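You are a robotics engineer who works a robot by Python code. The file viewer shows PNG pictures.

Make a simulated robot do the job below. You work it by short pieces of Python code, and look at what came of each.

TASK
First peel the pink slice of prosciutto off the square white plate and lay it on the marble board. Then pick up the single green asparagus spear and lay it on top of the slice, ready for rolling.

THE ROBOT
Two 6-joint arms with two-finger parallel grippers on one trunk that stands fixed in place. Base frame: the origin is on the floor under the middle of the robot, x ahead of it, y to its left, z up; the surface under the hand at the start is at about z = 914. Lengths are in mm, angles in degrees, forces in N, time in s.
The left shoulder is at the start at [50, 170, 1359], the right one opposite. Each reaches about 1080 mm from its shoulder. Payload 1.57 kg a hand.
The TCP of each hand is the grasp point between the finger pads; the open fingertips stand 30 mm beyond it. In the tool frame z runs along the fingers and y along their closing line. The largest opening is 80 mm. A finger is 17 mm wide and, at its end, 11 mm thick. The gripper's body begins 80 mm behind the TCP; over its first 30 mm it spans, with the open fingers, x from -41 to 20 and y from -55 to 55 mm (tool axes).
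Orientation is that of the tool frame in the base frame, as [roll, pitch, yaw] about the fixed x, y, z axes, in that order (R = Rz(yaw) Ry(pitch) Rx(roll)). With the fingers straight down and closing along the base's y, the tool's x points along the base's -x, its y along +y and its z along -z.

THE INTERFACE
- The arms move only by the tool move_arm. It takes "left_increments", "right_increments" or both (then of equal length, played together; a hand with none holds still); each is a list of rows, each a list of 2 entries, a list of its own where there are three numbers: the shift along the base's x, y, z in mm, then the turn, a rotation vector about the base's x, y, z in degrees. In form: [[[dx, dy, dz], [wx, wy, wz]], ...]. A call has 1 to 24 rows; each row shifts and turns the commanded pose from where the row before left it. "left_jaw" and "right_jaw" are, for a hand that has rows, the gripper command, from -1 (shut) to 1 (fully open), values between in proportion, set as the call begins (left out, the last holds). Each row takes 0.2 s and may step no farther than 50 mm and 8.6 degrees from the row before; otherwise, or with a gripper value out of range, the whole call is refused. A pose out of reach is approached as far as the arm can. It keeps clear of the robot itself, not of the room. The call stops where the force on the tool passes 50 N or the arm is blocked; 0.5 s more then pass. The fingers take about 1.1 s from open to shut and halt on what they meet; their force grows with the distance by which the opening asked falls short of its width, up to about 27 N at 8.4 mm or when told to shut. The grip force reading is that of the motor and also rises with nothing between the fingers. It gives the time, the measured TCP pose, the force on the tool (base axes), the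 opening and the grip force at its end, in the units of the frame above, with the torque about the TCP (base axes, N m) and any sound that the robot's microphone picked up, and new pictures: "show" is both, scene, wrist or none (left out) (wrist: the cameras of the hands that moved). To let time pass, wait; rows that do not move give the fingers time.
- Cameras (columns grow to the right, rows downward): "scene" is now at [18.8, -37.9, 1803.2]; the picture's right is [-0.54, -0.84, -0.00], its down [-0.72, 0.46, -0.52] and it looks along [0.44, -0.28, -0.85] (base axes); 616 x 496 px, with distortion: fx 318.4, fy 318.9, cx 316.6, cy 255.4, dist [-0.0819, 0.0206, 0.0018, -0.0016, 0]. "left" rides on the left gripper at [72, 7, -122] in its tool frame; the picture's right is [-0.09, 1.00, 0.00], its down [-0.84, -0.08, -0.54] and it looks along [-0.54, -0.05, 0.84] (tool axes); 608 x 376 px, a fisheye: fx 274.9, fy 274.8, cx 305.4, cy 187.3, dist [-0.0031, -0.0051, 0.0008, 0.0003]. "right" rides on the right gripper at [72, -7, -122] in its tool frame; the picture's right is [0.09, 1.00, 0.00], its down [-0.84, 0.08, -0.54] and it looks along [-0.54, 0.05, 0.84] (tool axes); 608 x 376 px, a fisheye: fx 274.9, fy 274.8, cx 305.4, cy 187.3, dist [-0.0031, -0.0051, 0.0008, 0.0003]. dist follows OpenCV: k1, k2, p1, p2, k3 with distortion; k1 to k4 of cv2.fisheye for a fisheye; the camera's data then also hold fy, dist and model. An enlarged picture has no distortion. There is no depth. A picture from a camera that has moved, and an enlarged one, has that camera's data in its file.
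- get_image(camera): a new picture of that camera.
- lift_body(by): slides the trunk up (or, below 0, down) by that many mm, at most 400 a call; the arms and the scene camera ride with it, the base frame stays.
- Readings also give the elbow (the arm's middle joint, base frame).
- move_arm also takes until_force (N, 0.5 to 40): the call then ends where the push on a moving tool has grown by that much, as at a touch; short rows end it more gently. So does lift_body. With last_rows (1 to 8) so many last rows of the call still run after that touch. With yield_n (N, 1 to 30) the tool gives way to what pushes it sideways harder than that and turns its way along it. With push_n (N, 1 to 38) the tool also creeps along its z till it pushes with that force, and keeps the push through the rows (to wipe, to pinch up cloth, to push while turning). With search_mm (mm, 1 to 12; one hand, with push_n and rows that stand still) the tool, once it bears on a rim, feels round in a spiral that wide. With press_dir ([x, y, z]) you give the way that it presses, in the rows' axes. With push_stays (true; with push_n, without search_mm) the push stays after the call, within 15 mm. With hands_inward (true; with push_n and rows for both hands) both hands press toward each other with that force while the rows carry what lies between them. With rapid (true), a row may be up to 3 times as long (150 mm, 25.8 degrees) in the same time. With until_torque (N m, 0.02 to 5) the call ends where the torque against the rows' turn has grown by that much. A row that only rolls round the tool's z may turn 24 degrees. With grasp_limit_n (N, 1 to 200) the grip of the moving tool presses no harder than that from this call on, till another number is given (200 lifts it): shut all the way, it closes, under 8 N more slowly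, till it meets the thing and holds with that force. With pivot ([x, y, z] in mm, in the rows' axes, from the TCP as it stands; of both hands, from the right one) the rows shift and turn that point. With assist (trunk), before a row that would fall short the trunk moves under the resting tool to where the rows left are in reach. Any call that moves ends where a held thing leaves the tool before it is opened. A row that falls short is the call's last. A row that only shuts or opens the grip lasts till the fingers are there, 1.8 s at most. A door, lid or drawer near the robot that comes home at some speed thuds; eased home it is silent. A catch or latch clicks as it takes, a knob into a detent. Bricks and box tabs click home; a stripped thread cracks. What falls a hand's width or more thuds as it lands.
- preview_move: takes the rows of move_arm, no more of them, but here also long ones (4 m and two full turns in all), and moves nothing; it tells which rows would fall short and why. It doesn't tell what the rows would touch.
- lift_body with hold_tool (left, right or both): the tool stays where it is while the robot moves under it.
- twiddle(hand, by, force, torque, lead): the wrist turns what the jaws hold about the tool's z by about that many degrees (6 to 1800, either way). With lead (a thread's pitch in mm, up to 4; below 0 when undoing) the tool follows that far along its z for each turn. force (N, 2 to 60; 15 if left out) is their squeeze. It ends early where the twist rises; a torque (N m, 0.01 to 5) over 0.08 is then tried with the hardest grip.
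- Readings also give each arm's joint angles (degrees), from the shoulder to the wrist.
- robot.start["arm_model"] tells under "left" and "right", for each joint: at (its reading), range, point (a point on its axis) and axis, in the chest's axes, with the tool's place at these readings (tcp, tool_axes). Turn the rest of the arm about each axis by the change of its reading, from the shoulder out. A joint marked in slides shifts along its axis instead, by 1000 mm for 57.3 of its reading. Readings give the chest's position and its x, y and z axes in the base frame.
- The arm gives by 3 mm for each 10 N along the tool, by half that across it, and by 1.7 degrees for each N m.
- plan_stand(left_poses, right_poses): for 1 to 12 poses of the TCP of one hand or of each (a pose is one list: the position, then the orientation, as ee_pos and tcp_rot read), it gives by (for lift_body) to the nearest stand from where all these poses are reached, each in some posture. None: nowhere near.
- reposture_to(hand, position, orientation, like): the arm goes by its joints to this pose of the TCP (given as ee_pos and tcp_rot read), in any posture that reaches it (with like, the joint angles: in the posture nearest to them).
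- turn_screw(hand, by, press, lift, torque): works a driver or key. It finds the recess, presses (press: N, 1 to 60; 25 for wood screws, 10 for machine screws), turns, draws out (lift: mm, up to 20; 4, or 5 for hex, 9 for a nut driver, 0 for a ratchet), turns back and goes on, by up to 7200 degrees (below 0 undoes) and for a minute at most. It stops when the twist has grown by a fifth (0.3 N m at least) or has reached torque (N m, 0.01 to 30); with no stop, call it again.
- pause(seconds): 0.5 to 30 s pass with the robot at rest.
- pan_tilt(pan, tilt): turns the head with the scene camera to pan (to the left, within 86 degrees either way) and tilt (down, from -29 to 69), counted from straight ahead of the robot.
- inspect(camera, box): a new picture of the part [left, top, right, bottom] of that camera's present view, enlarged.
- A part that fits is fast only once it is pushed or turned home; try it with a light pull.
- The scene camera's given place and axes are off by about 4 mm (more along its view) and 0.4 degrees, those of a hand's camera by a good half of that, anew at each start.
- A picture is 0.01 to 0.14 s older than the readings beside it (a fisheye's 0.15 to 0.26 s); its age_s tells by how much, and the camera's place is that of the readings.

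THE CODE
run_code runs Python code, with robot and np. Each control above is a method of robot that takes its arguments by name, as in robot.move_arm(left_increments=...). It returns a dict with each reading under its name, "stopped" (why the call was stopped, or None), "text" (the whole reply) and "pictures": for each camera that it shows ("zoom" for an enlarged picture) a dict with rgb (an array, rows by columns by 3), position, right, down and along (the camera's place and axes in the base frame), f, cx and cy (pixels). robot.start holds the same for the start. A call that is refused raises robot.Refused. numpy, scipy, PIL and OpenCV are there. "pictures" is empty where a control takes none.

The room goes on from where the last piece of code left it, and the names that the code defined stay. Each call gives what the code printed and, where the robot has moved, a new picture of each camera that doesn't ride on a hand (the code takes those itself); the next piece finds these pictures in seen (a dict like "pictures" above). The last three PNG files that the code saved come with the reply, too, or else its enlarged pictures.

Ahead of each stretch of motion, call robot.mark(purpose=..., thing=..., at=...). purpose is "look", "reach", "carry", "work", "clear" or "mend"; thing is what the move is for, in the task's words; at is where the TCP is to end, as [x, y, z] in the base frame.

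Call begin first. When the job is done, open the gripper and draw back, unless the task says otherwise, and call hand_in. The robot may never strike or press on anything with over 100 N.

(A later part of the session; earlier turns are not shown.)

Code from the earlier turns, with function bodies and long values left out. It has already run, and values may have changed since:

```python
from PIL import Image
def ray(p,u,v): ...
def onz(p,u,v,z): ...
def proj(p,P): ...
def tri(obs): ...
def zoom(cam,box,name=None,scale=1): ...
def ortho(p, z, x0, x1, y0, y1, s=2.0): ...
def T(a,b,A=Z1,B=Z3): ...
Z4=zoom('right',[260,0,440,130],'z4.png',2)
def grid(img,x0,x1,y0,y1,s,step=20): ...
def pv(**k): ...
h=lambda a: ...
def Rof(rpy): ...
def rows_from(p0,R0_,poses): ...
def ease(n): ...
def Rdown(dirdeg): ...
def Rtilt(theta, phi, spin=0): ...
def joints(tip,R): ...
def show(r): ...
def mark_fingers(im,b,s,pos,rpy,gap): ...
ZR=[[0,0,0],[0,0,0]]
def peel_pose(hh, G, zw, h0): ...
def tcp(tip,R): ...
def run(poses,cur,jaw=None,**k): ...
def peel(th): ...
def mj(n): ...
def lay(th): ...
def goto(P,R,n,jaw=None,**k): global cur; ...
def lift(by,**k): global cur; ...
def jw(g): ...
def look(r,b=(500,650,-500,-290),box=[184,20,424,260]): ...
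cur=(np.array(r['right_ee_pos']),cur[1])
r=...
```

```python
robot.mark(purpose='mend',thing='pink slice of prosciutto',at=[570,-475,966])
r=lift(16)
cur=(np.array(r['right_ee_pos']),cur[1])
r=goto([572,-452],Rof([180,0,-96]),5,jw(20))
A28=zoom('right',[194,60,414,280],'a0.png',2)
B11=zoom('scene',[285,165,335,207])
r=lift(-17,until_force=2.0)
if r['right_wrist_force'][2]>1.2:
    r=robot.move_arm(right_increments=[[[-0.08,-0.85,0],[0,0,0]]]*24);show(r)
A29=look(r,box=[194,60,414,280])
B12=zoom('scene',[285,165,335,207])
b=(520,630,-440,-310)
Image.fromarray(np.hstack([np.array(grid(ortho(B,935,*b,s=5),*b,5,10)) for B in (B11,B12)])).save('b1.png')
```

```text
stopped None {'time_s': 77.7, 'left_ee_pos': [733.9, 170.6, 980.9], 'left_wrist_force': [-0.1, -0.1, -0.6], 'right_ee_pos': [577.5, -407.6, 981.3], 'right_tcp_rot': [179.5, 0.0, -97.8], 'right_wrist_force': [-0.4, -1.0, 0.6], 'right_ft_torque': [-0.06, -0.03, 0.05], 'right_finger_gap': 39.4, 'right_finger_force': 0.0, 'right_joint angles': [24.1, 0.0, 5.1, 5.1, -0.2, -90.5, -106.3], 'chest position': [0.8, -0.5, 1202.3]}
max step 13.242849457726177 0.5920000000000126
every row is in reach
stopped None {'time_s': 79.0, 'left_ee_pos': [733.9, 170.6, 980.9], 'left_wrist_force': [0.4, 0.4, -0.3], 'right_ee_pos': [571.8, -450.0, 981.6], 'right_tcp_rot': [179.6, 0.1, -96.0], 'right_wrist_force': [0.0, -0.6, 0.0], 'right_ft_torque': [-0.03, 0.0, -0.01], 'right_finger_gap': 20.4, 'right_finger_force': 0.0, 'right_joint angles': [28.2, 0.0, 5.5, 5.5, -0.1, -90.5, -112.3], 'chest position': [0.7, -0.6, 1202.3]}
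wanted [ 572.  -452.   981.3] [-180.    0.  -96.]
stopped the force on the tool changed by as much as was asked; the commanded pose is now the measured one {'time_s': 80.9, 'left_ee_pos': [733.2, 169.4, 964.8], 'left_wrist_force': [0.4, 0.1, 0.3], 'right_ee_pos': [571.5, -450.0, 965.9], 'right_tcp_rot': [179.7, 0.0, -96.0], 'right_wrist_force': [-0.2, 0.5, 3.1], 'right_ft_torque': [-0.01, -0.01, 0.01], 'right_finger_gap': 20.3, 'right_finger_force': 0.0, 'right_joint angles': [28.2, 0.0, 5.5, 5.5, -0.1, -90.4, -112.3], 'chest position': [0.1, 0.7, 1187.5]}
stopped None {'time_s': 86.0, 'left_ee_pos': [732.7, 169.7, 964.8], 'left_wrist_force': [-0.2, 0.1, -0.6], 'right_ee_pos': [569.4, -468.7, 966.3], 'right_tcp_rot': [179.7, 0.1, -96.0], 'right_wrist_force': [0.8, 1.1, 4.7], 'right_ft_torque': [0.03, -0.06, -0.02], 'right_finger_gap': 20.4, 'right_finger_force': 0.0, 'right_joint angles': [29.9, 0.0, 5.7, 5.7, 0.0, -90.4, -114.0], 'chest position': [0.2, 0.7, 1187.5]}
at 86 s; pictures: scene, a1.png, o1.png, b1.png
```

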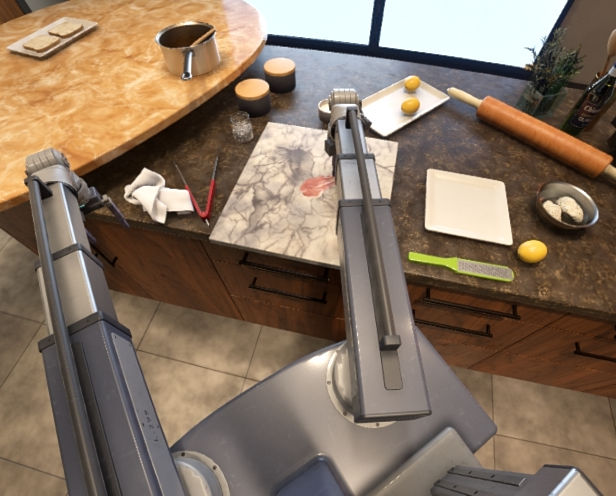

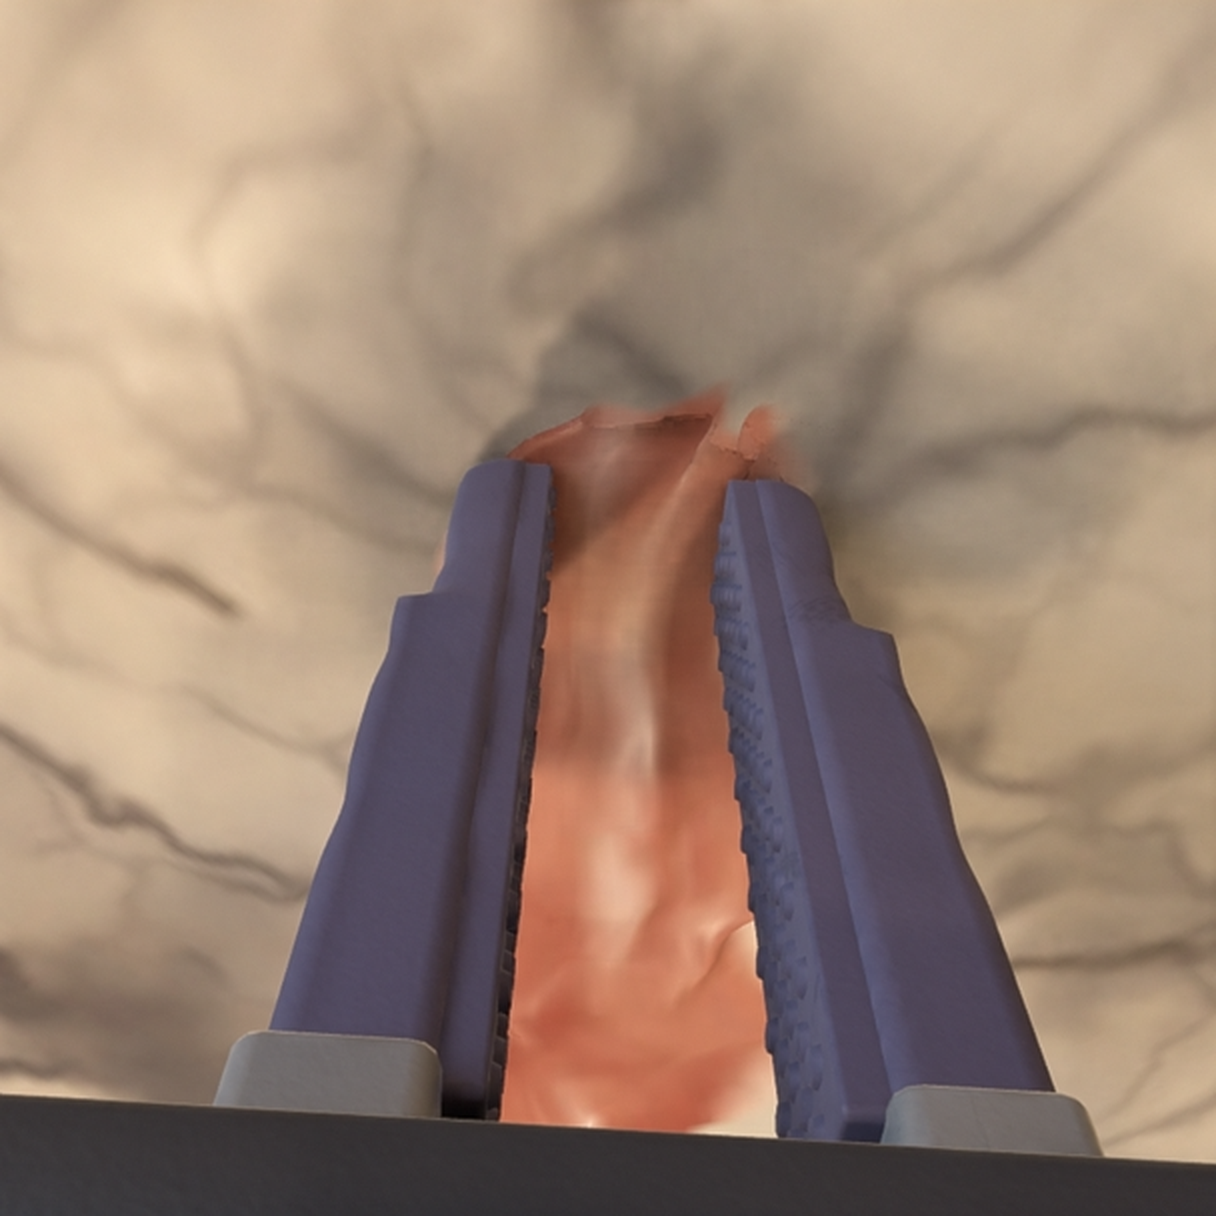

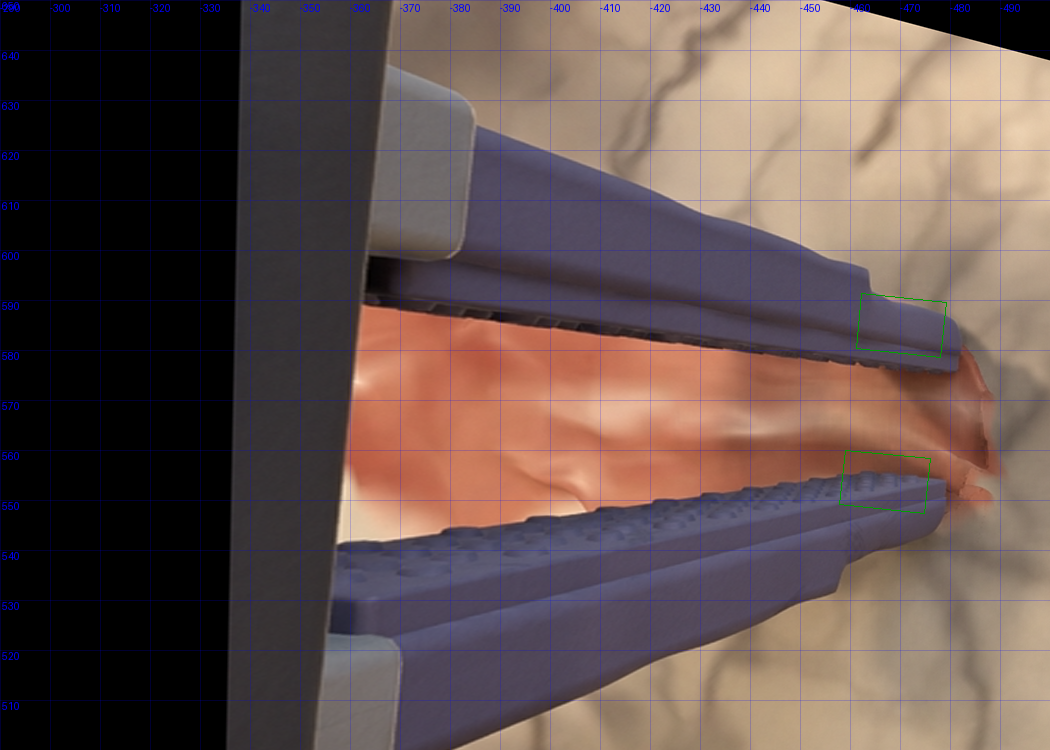

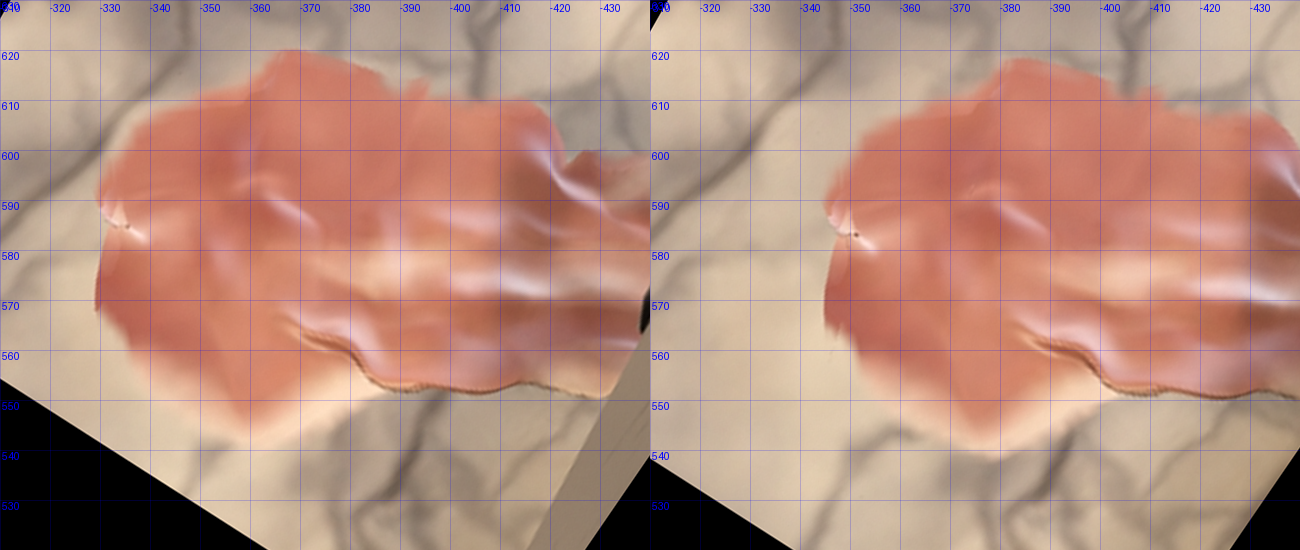

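```python
robot.mark(purpose='clear',thing='pink slice of prosciutto',at=[570,-469,1006])
r=lift(40)
cur=(np.array(r['right_ee_pos']),cur[1])
A30=look(r,b=(500,650,-520,-310),box=[194,60,414,280])
B13=zoom('scene',[292,168,342,210],'b1.png',2)
for q in [(1040,268),(925,362),(800,462),(700,548),(580,655),(470,755),(350,850),(163,1010)]: print(onz(Z4,*h(q),941))
```

```text
stopped None {'time_s': 86.9, 'left_ee_pos': [733.3, 170.5, 1007.0], 'left_wrist_force': [0.1, -0.5, 1.0], 'right_ee_pos': [568.5, -470.1, 1005.7], 'right_tcp_rot': [179.6, 0.0, -96.0], 'right_wrist_force': [0.6, -0.9, 0.1], 'right_ft_torque': [-0.01, -0.01, 0.02], 'right_finger_gap': 20.4, 'right_finger_force': 0.1, 'right_joint angles': [30.0, 0.0, 5.8, 5.8, -0.1, -90.5, -114.1], 'chest position': [0.3, -0.2, 1226.9]}
[ 333.8 -375.2  941. ]
[ 348.7 -390.9  941. ]
[ 365.5 -409.1  941. ]
[ 380.7 -424.3  941. ]
[ 400.7 -443.6  941. ]
[ 420.8 -462.4  941. ]
[ 441.4 -484.9  941. ]
[ 479.3 -523.   941. ]
at 87 s; pictures: scene, a1.png, o1.png, b1.png
```

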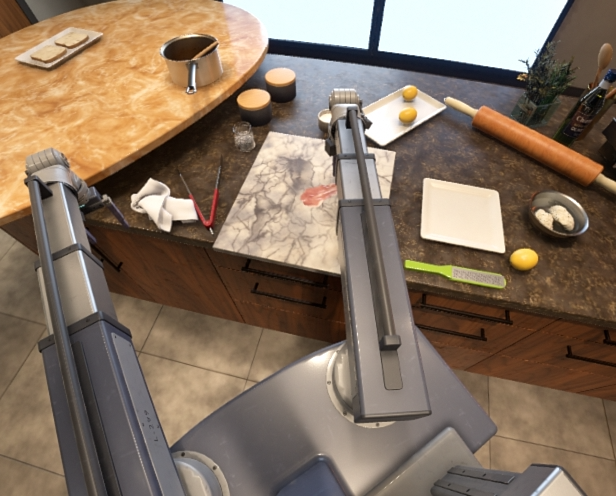

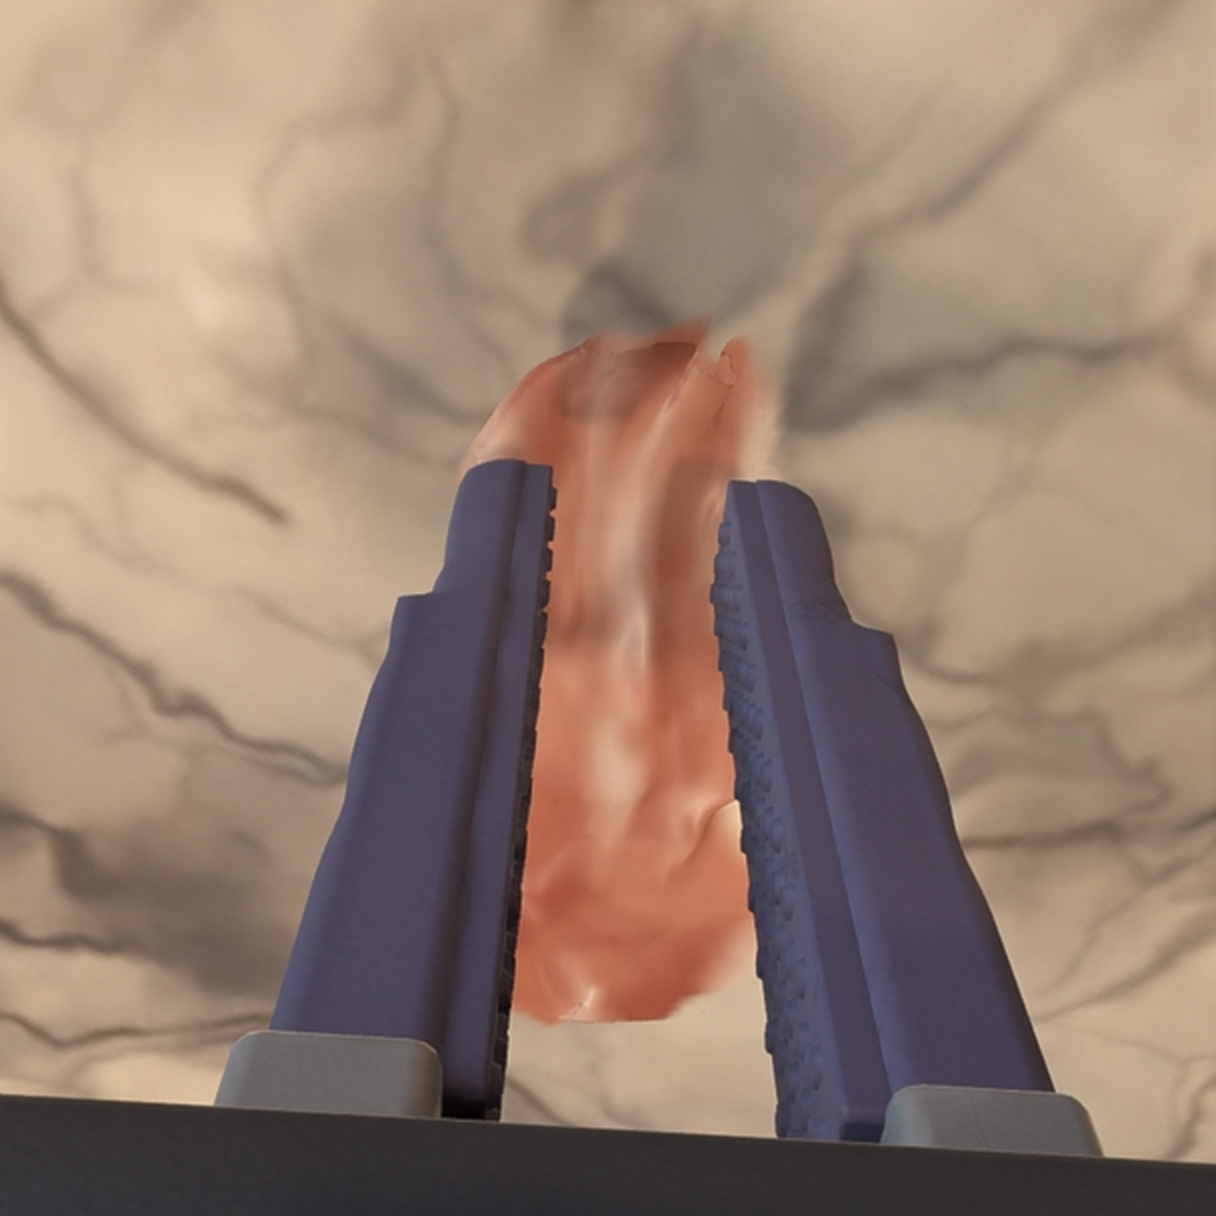

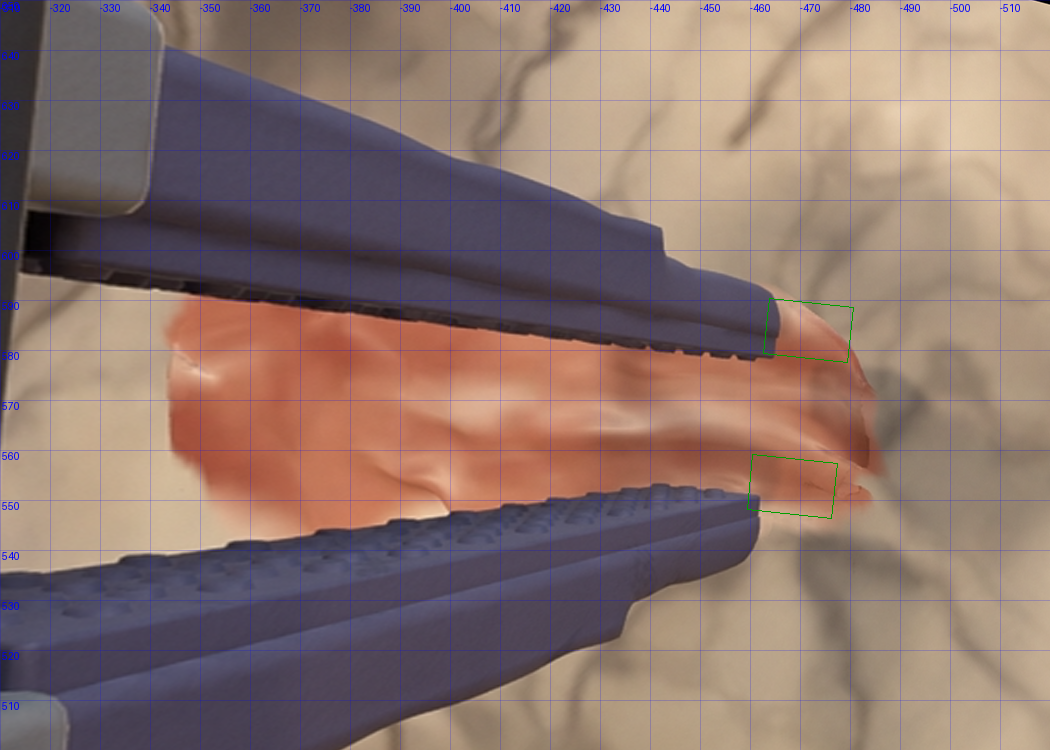

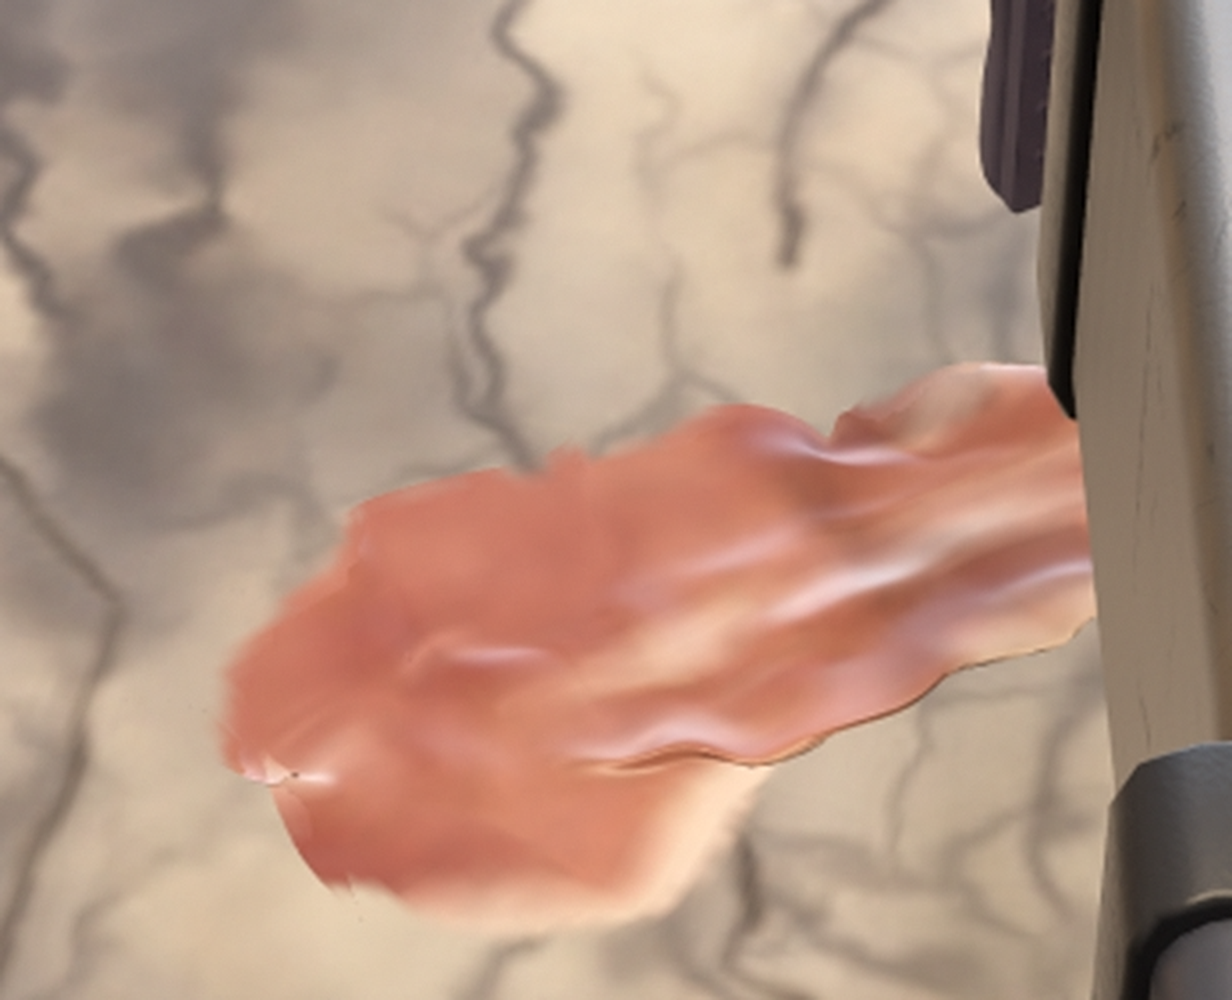

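```python
robot.mark(purpose='reach',thing='green asparagus spear',at=[397,-440,966])
r=goto([397,-440],Rof([180,0,-49]),10,jw(42))
if r:
    A31=look(r,b=(310,500,-540,-350),box=[174,20,434,280])
    B14=zoom('scene',[292,165,352,215],'b1.png',2)
```

```text
max step 25.76996637638474 6.956000000000002
every row is in reach
stopped None {'time_s': 89.3, 'left_ee_pos': [733.6, 170.7, 1005.9], 'left_wrist_force': [0.2, -0.3, -0.7], 'right_ee_pos': [397.3, -439.8, 1005.1], 'right_tcp_rot': [179.5, -0.1, -49.2], 'right_wrist_force': [-0.8, 0.6, 1.7], 'right_ft_torque': [0.02, -0.03, 0.0], 'right_finger_gap': 42.3, 'right_finger_force': 0.0, 'right_joint angles': [37.5, 0.0, 1.1, 1.1, -0.6, -90.0, -168.4], 'chest position': [-0.2, -1.1, 1225.5]}
wanted [ 397.  -440.  1005.7] [-180.    0.  -49.]
at 89 s; pictures: scene, a1.png, o1.png, b1.png
```

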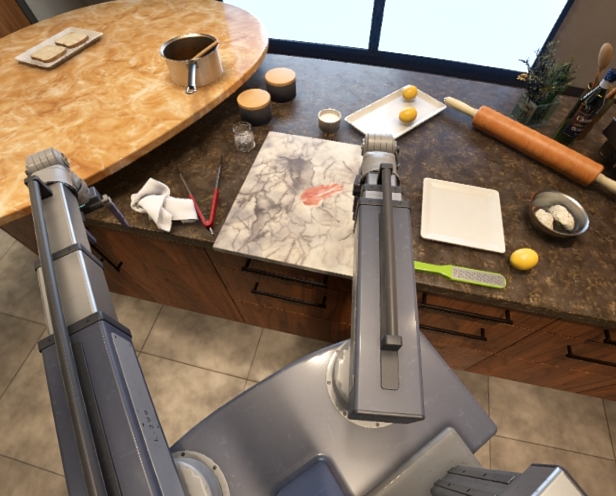

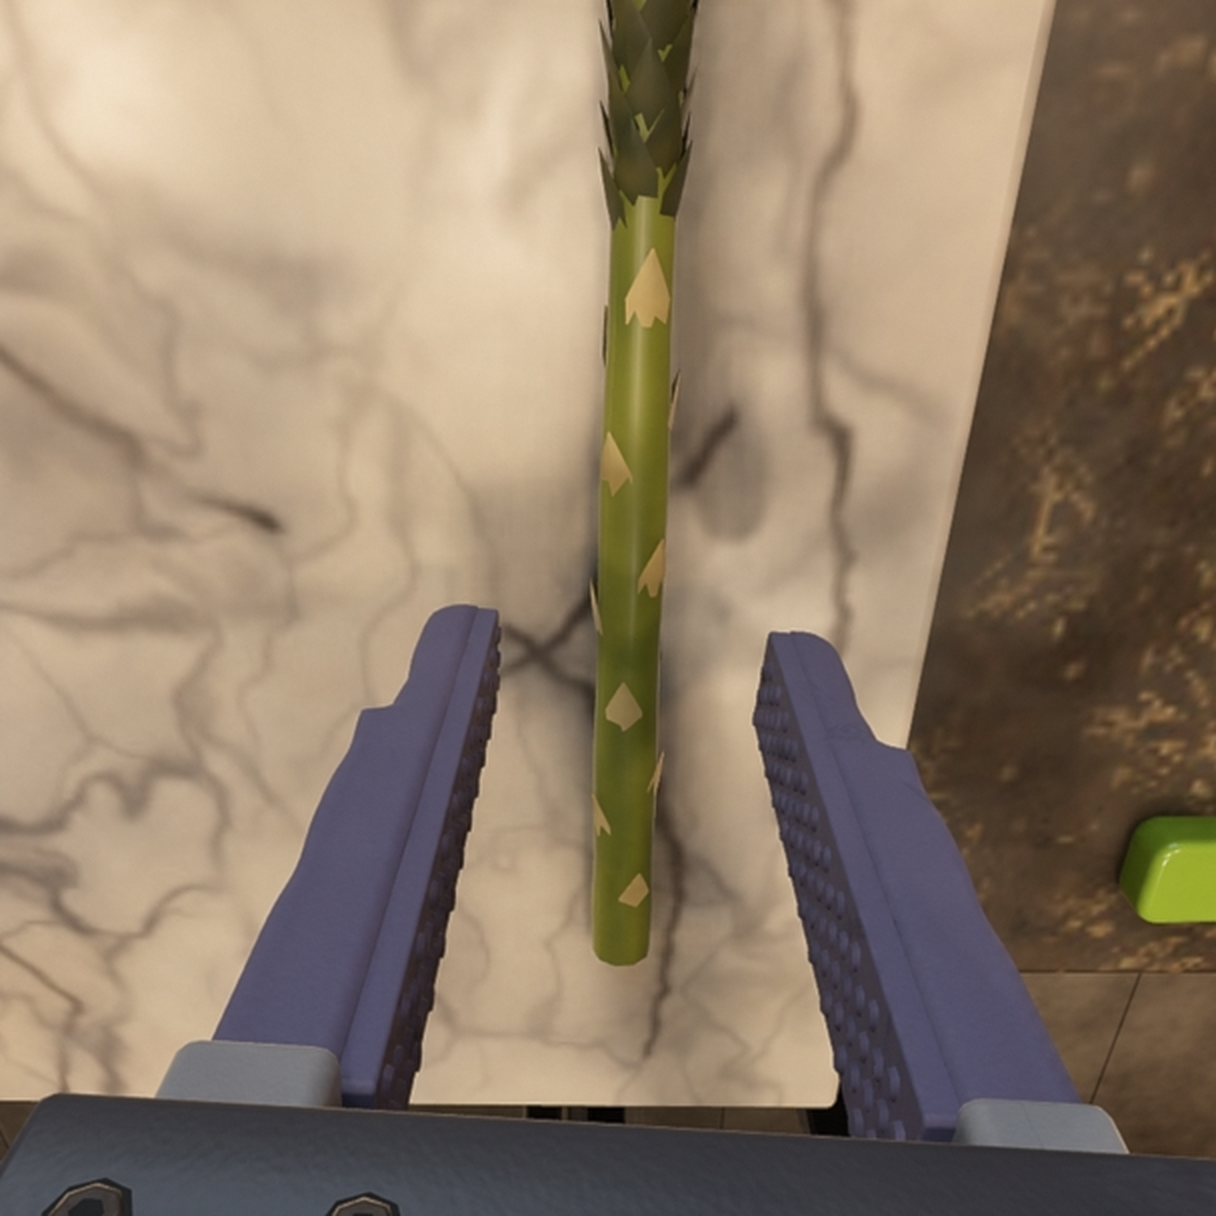

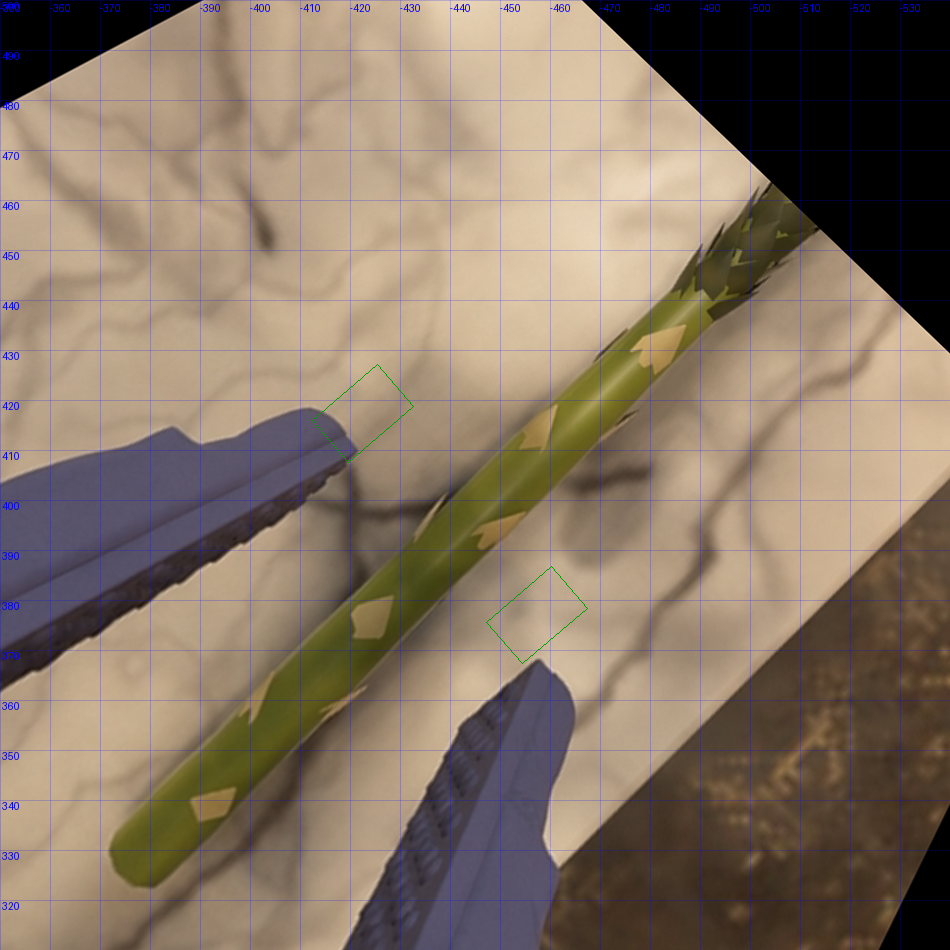

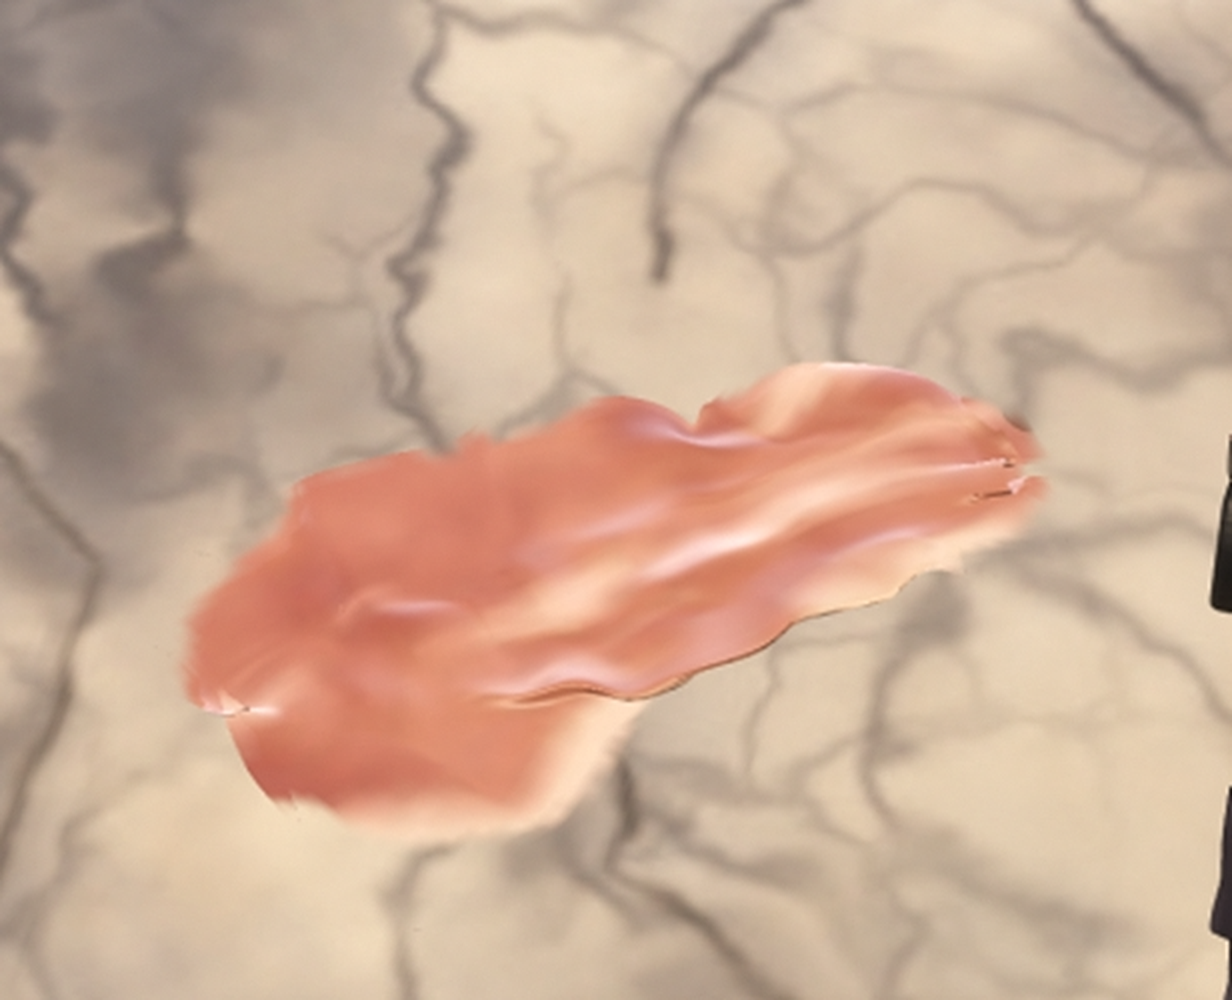

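```python
r=lift(-38.6)
r=robot.move_arm(right_increments=[ZR]*2,right_jaw=-1,grasp_limit_n=9);show(r)
zg=r['right_ee_pos'][2]
A32=zoom('right',[154,0,454,280],'a0.png',2)
if 7<r['right_finger_gap']<16:
    robot.mark(purpose='carry',thing='green asparagus spear',at=[576,-412,970])
    r=lift(35)
    A33=zoom('right',[154,0,454,280],'a1.png',2)
b=(500,650,-520,-310)
grid(ortho(B14,936,*b,s=5),*b,5,10).save('o1.png')
```

```text
stopped None {'time_s': 90.4, 'left_ee_pos': [733.8, 170.5, 966.4], 'left_wrist_force': [-0.2, -0.1, -0.1], 'right_ee_pos': [398.1, -440.3, 967.3], 'right_tcp_rot': [179.4, -0.1, -49.3], 'right_wrist_force': [0.7, 0.1, 0.1], 'right_ft_torque': [0.0, -0.02, -0.04], 'right_finger_gap': 42.3, 'right_finger_force': 0.1, 'right_joint angles': [37.5, 0.0, 1.1, 1.1, -0.6, -90.0, -168.3], 'chest position': [0.9, 0.3, 1187.4]}
stopped None {'time_s': 93.4, 'left_ee_pos': [733.9, 170.5, 966.4], 'left_wrist_force': [0.8, -0.1, 0.3], 'right_ee_pos': [397.8, -440.0, 967.3], 'right_tcp_rot': [179.4, 0.0, -48.7], 'right_wrist_force': [0.5, 0.1, 0.3], 'right_mean force': [0.04, -0.08, -0.02], 'right_ft_torque': [0.02, 0.01, 0.01], 'right_finger_gap': 13.4, 'right_finger_force': 7.7, 'right_joint angles': [37.5, 0.0, 1.1, 1.1, -0.6, -90.2, -168.8], 'chest position': [0.9, 0.3, 1187.4]}
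stopped None {'time_s': 94.5, 'left_ee_pos': [734.0, 171.8, 1002.4], 'left_wrist_force': [-0.6, -0.1, -0.6], 'right_ee_pos': [397.9, -439.7, 1002.3], 'right_tcp_rot': [179.4, 0.1, -48.7], 'right_wrist_force': [-0.9, -0.1, 0.4], 'right_ft_torque': [0.02, -0.01, 0.02], 'right_finger_gap': 13.4, 'right_finger_force': 7.8, 'right_joint angles': [37.6, 0.0, 1.1, 1.1, -0.6, -90.2, -168.8], 'chest position': [1.4, -1.1, 1222.7]}
at 95 s; pictures: scene, a0.png, a1.png, o1.png
```

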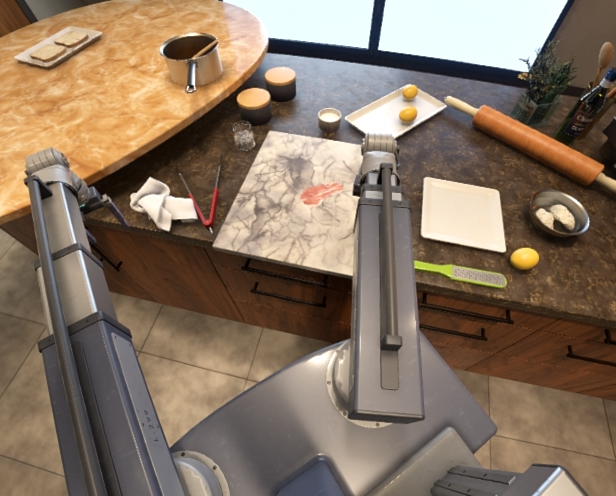

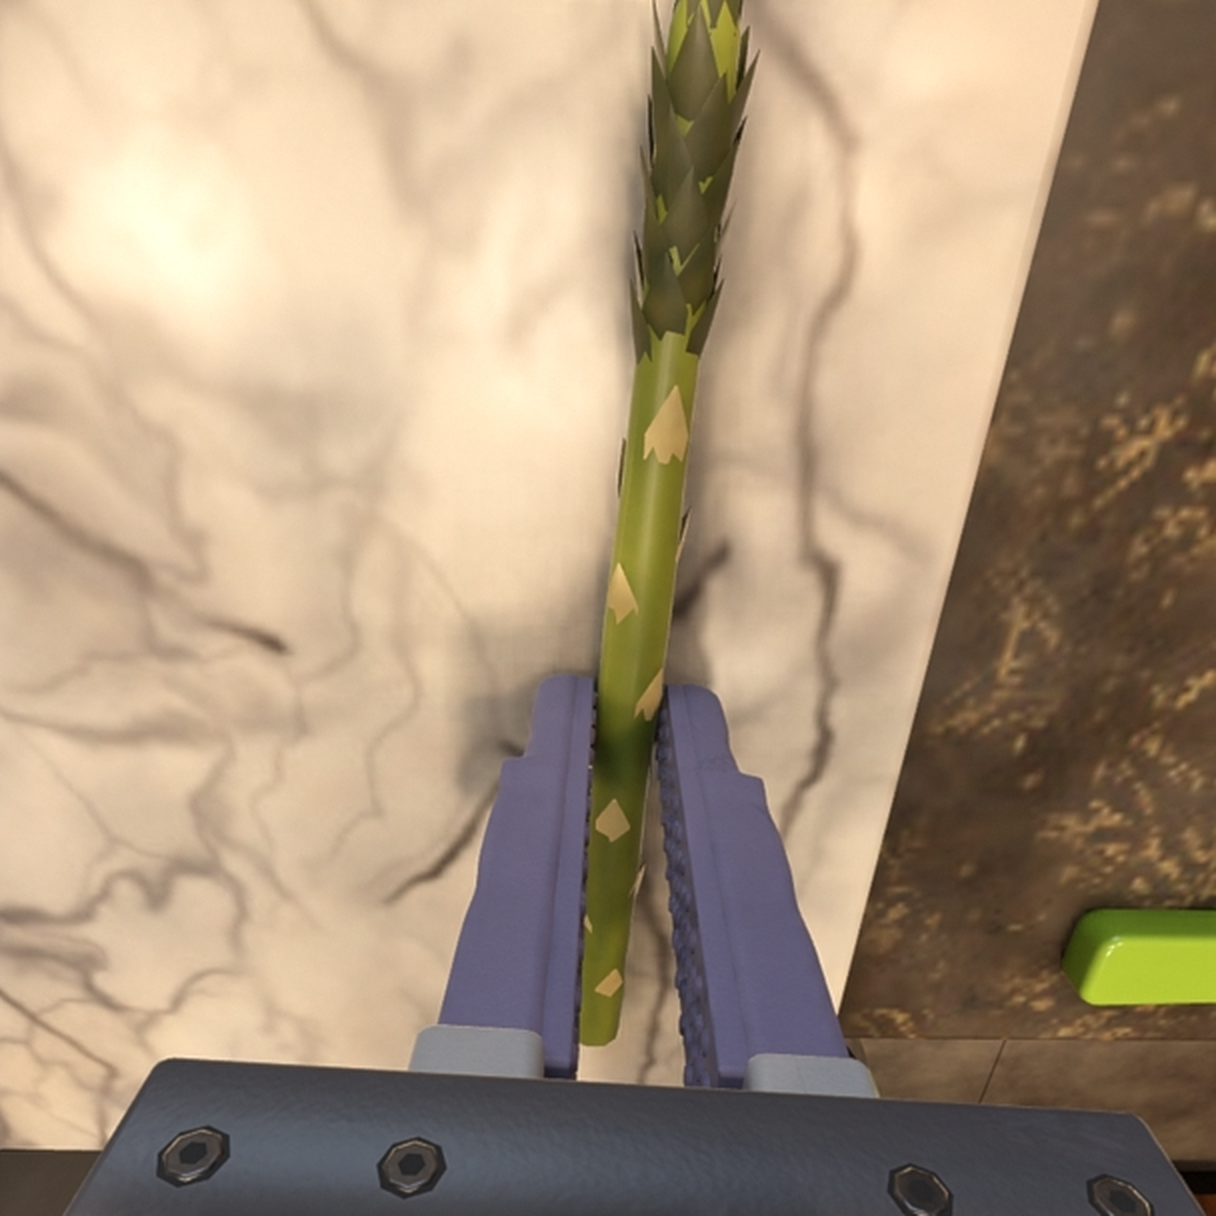

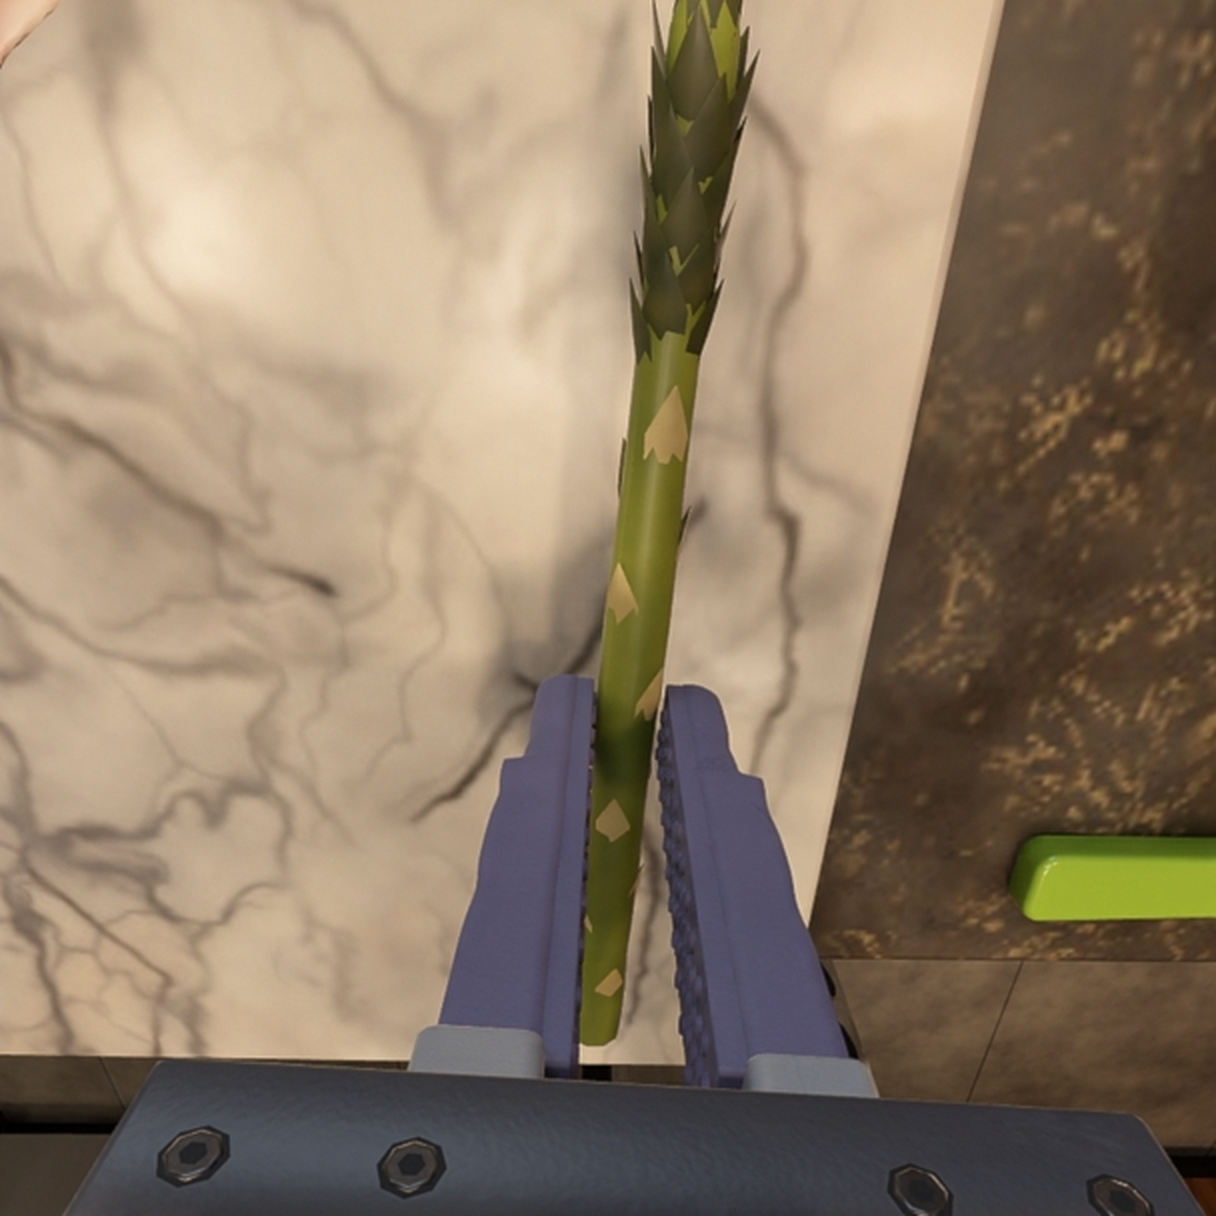

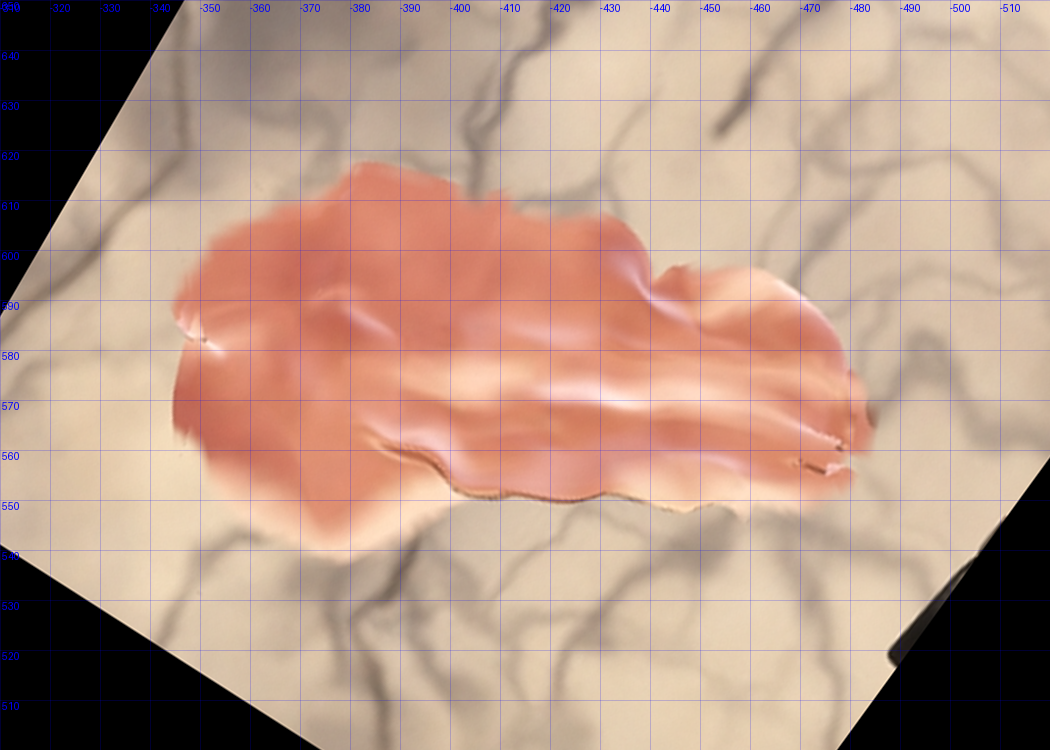

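```python
cur=(np.array(r['right_ee_pos']),cur[1])
robot.mark(purpose='carry',thing='green asparagus spear',at=[572,-408,969])
r=goto([572,-408],Rof([180,0,-78]),10)
A34=look(r,b=(500,650,-520,-310),box=[174,20,434,280])
```

```text
max step 26.19043895775708 4.292000000000011
every row is in reach
stopped None {'time_s': 97.0, 'left_ee_pos': [734.1, 171.8, 1002.3], 'left_wrist_force': [-1.0, -0.6, -0.3], 'right_ee_pos': [571.0, -406.8, 1003.0], 'right_tcp_rot': [179.5, 0.0, -77.8], 'right_wrist_force': [0.2, -1.1, -0.3], 'right_ft_torque': [0.02, -0.02, 0.02], 'right_finger_gap': 13.4, 'right_finger_force': 7.9, 'right_joint angles': [24.3, 0.0, 5.0, 5.0, -0.2, -90.4, -126.5], 'chest position': [1.6, -1.0, 1222.7]}
wanted [ 572.  -408.  1002.3] [180.   0. -78.]
at 97 s; pictures: scene, a1.png, o1.png
```

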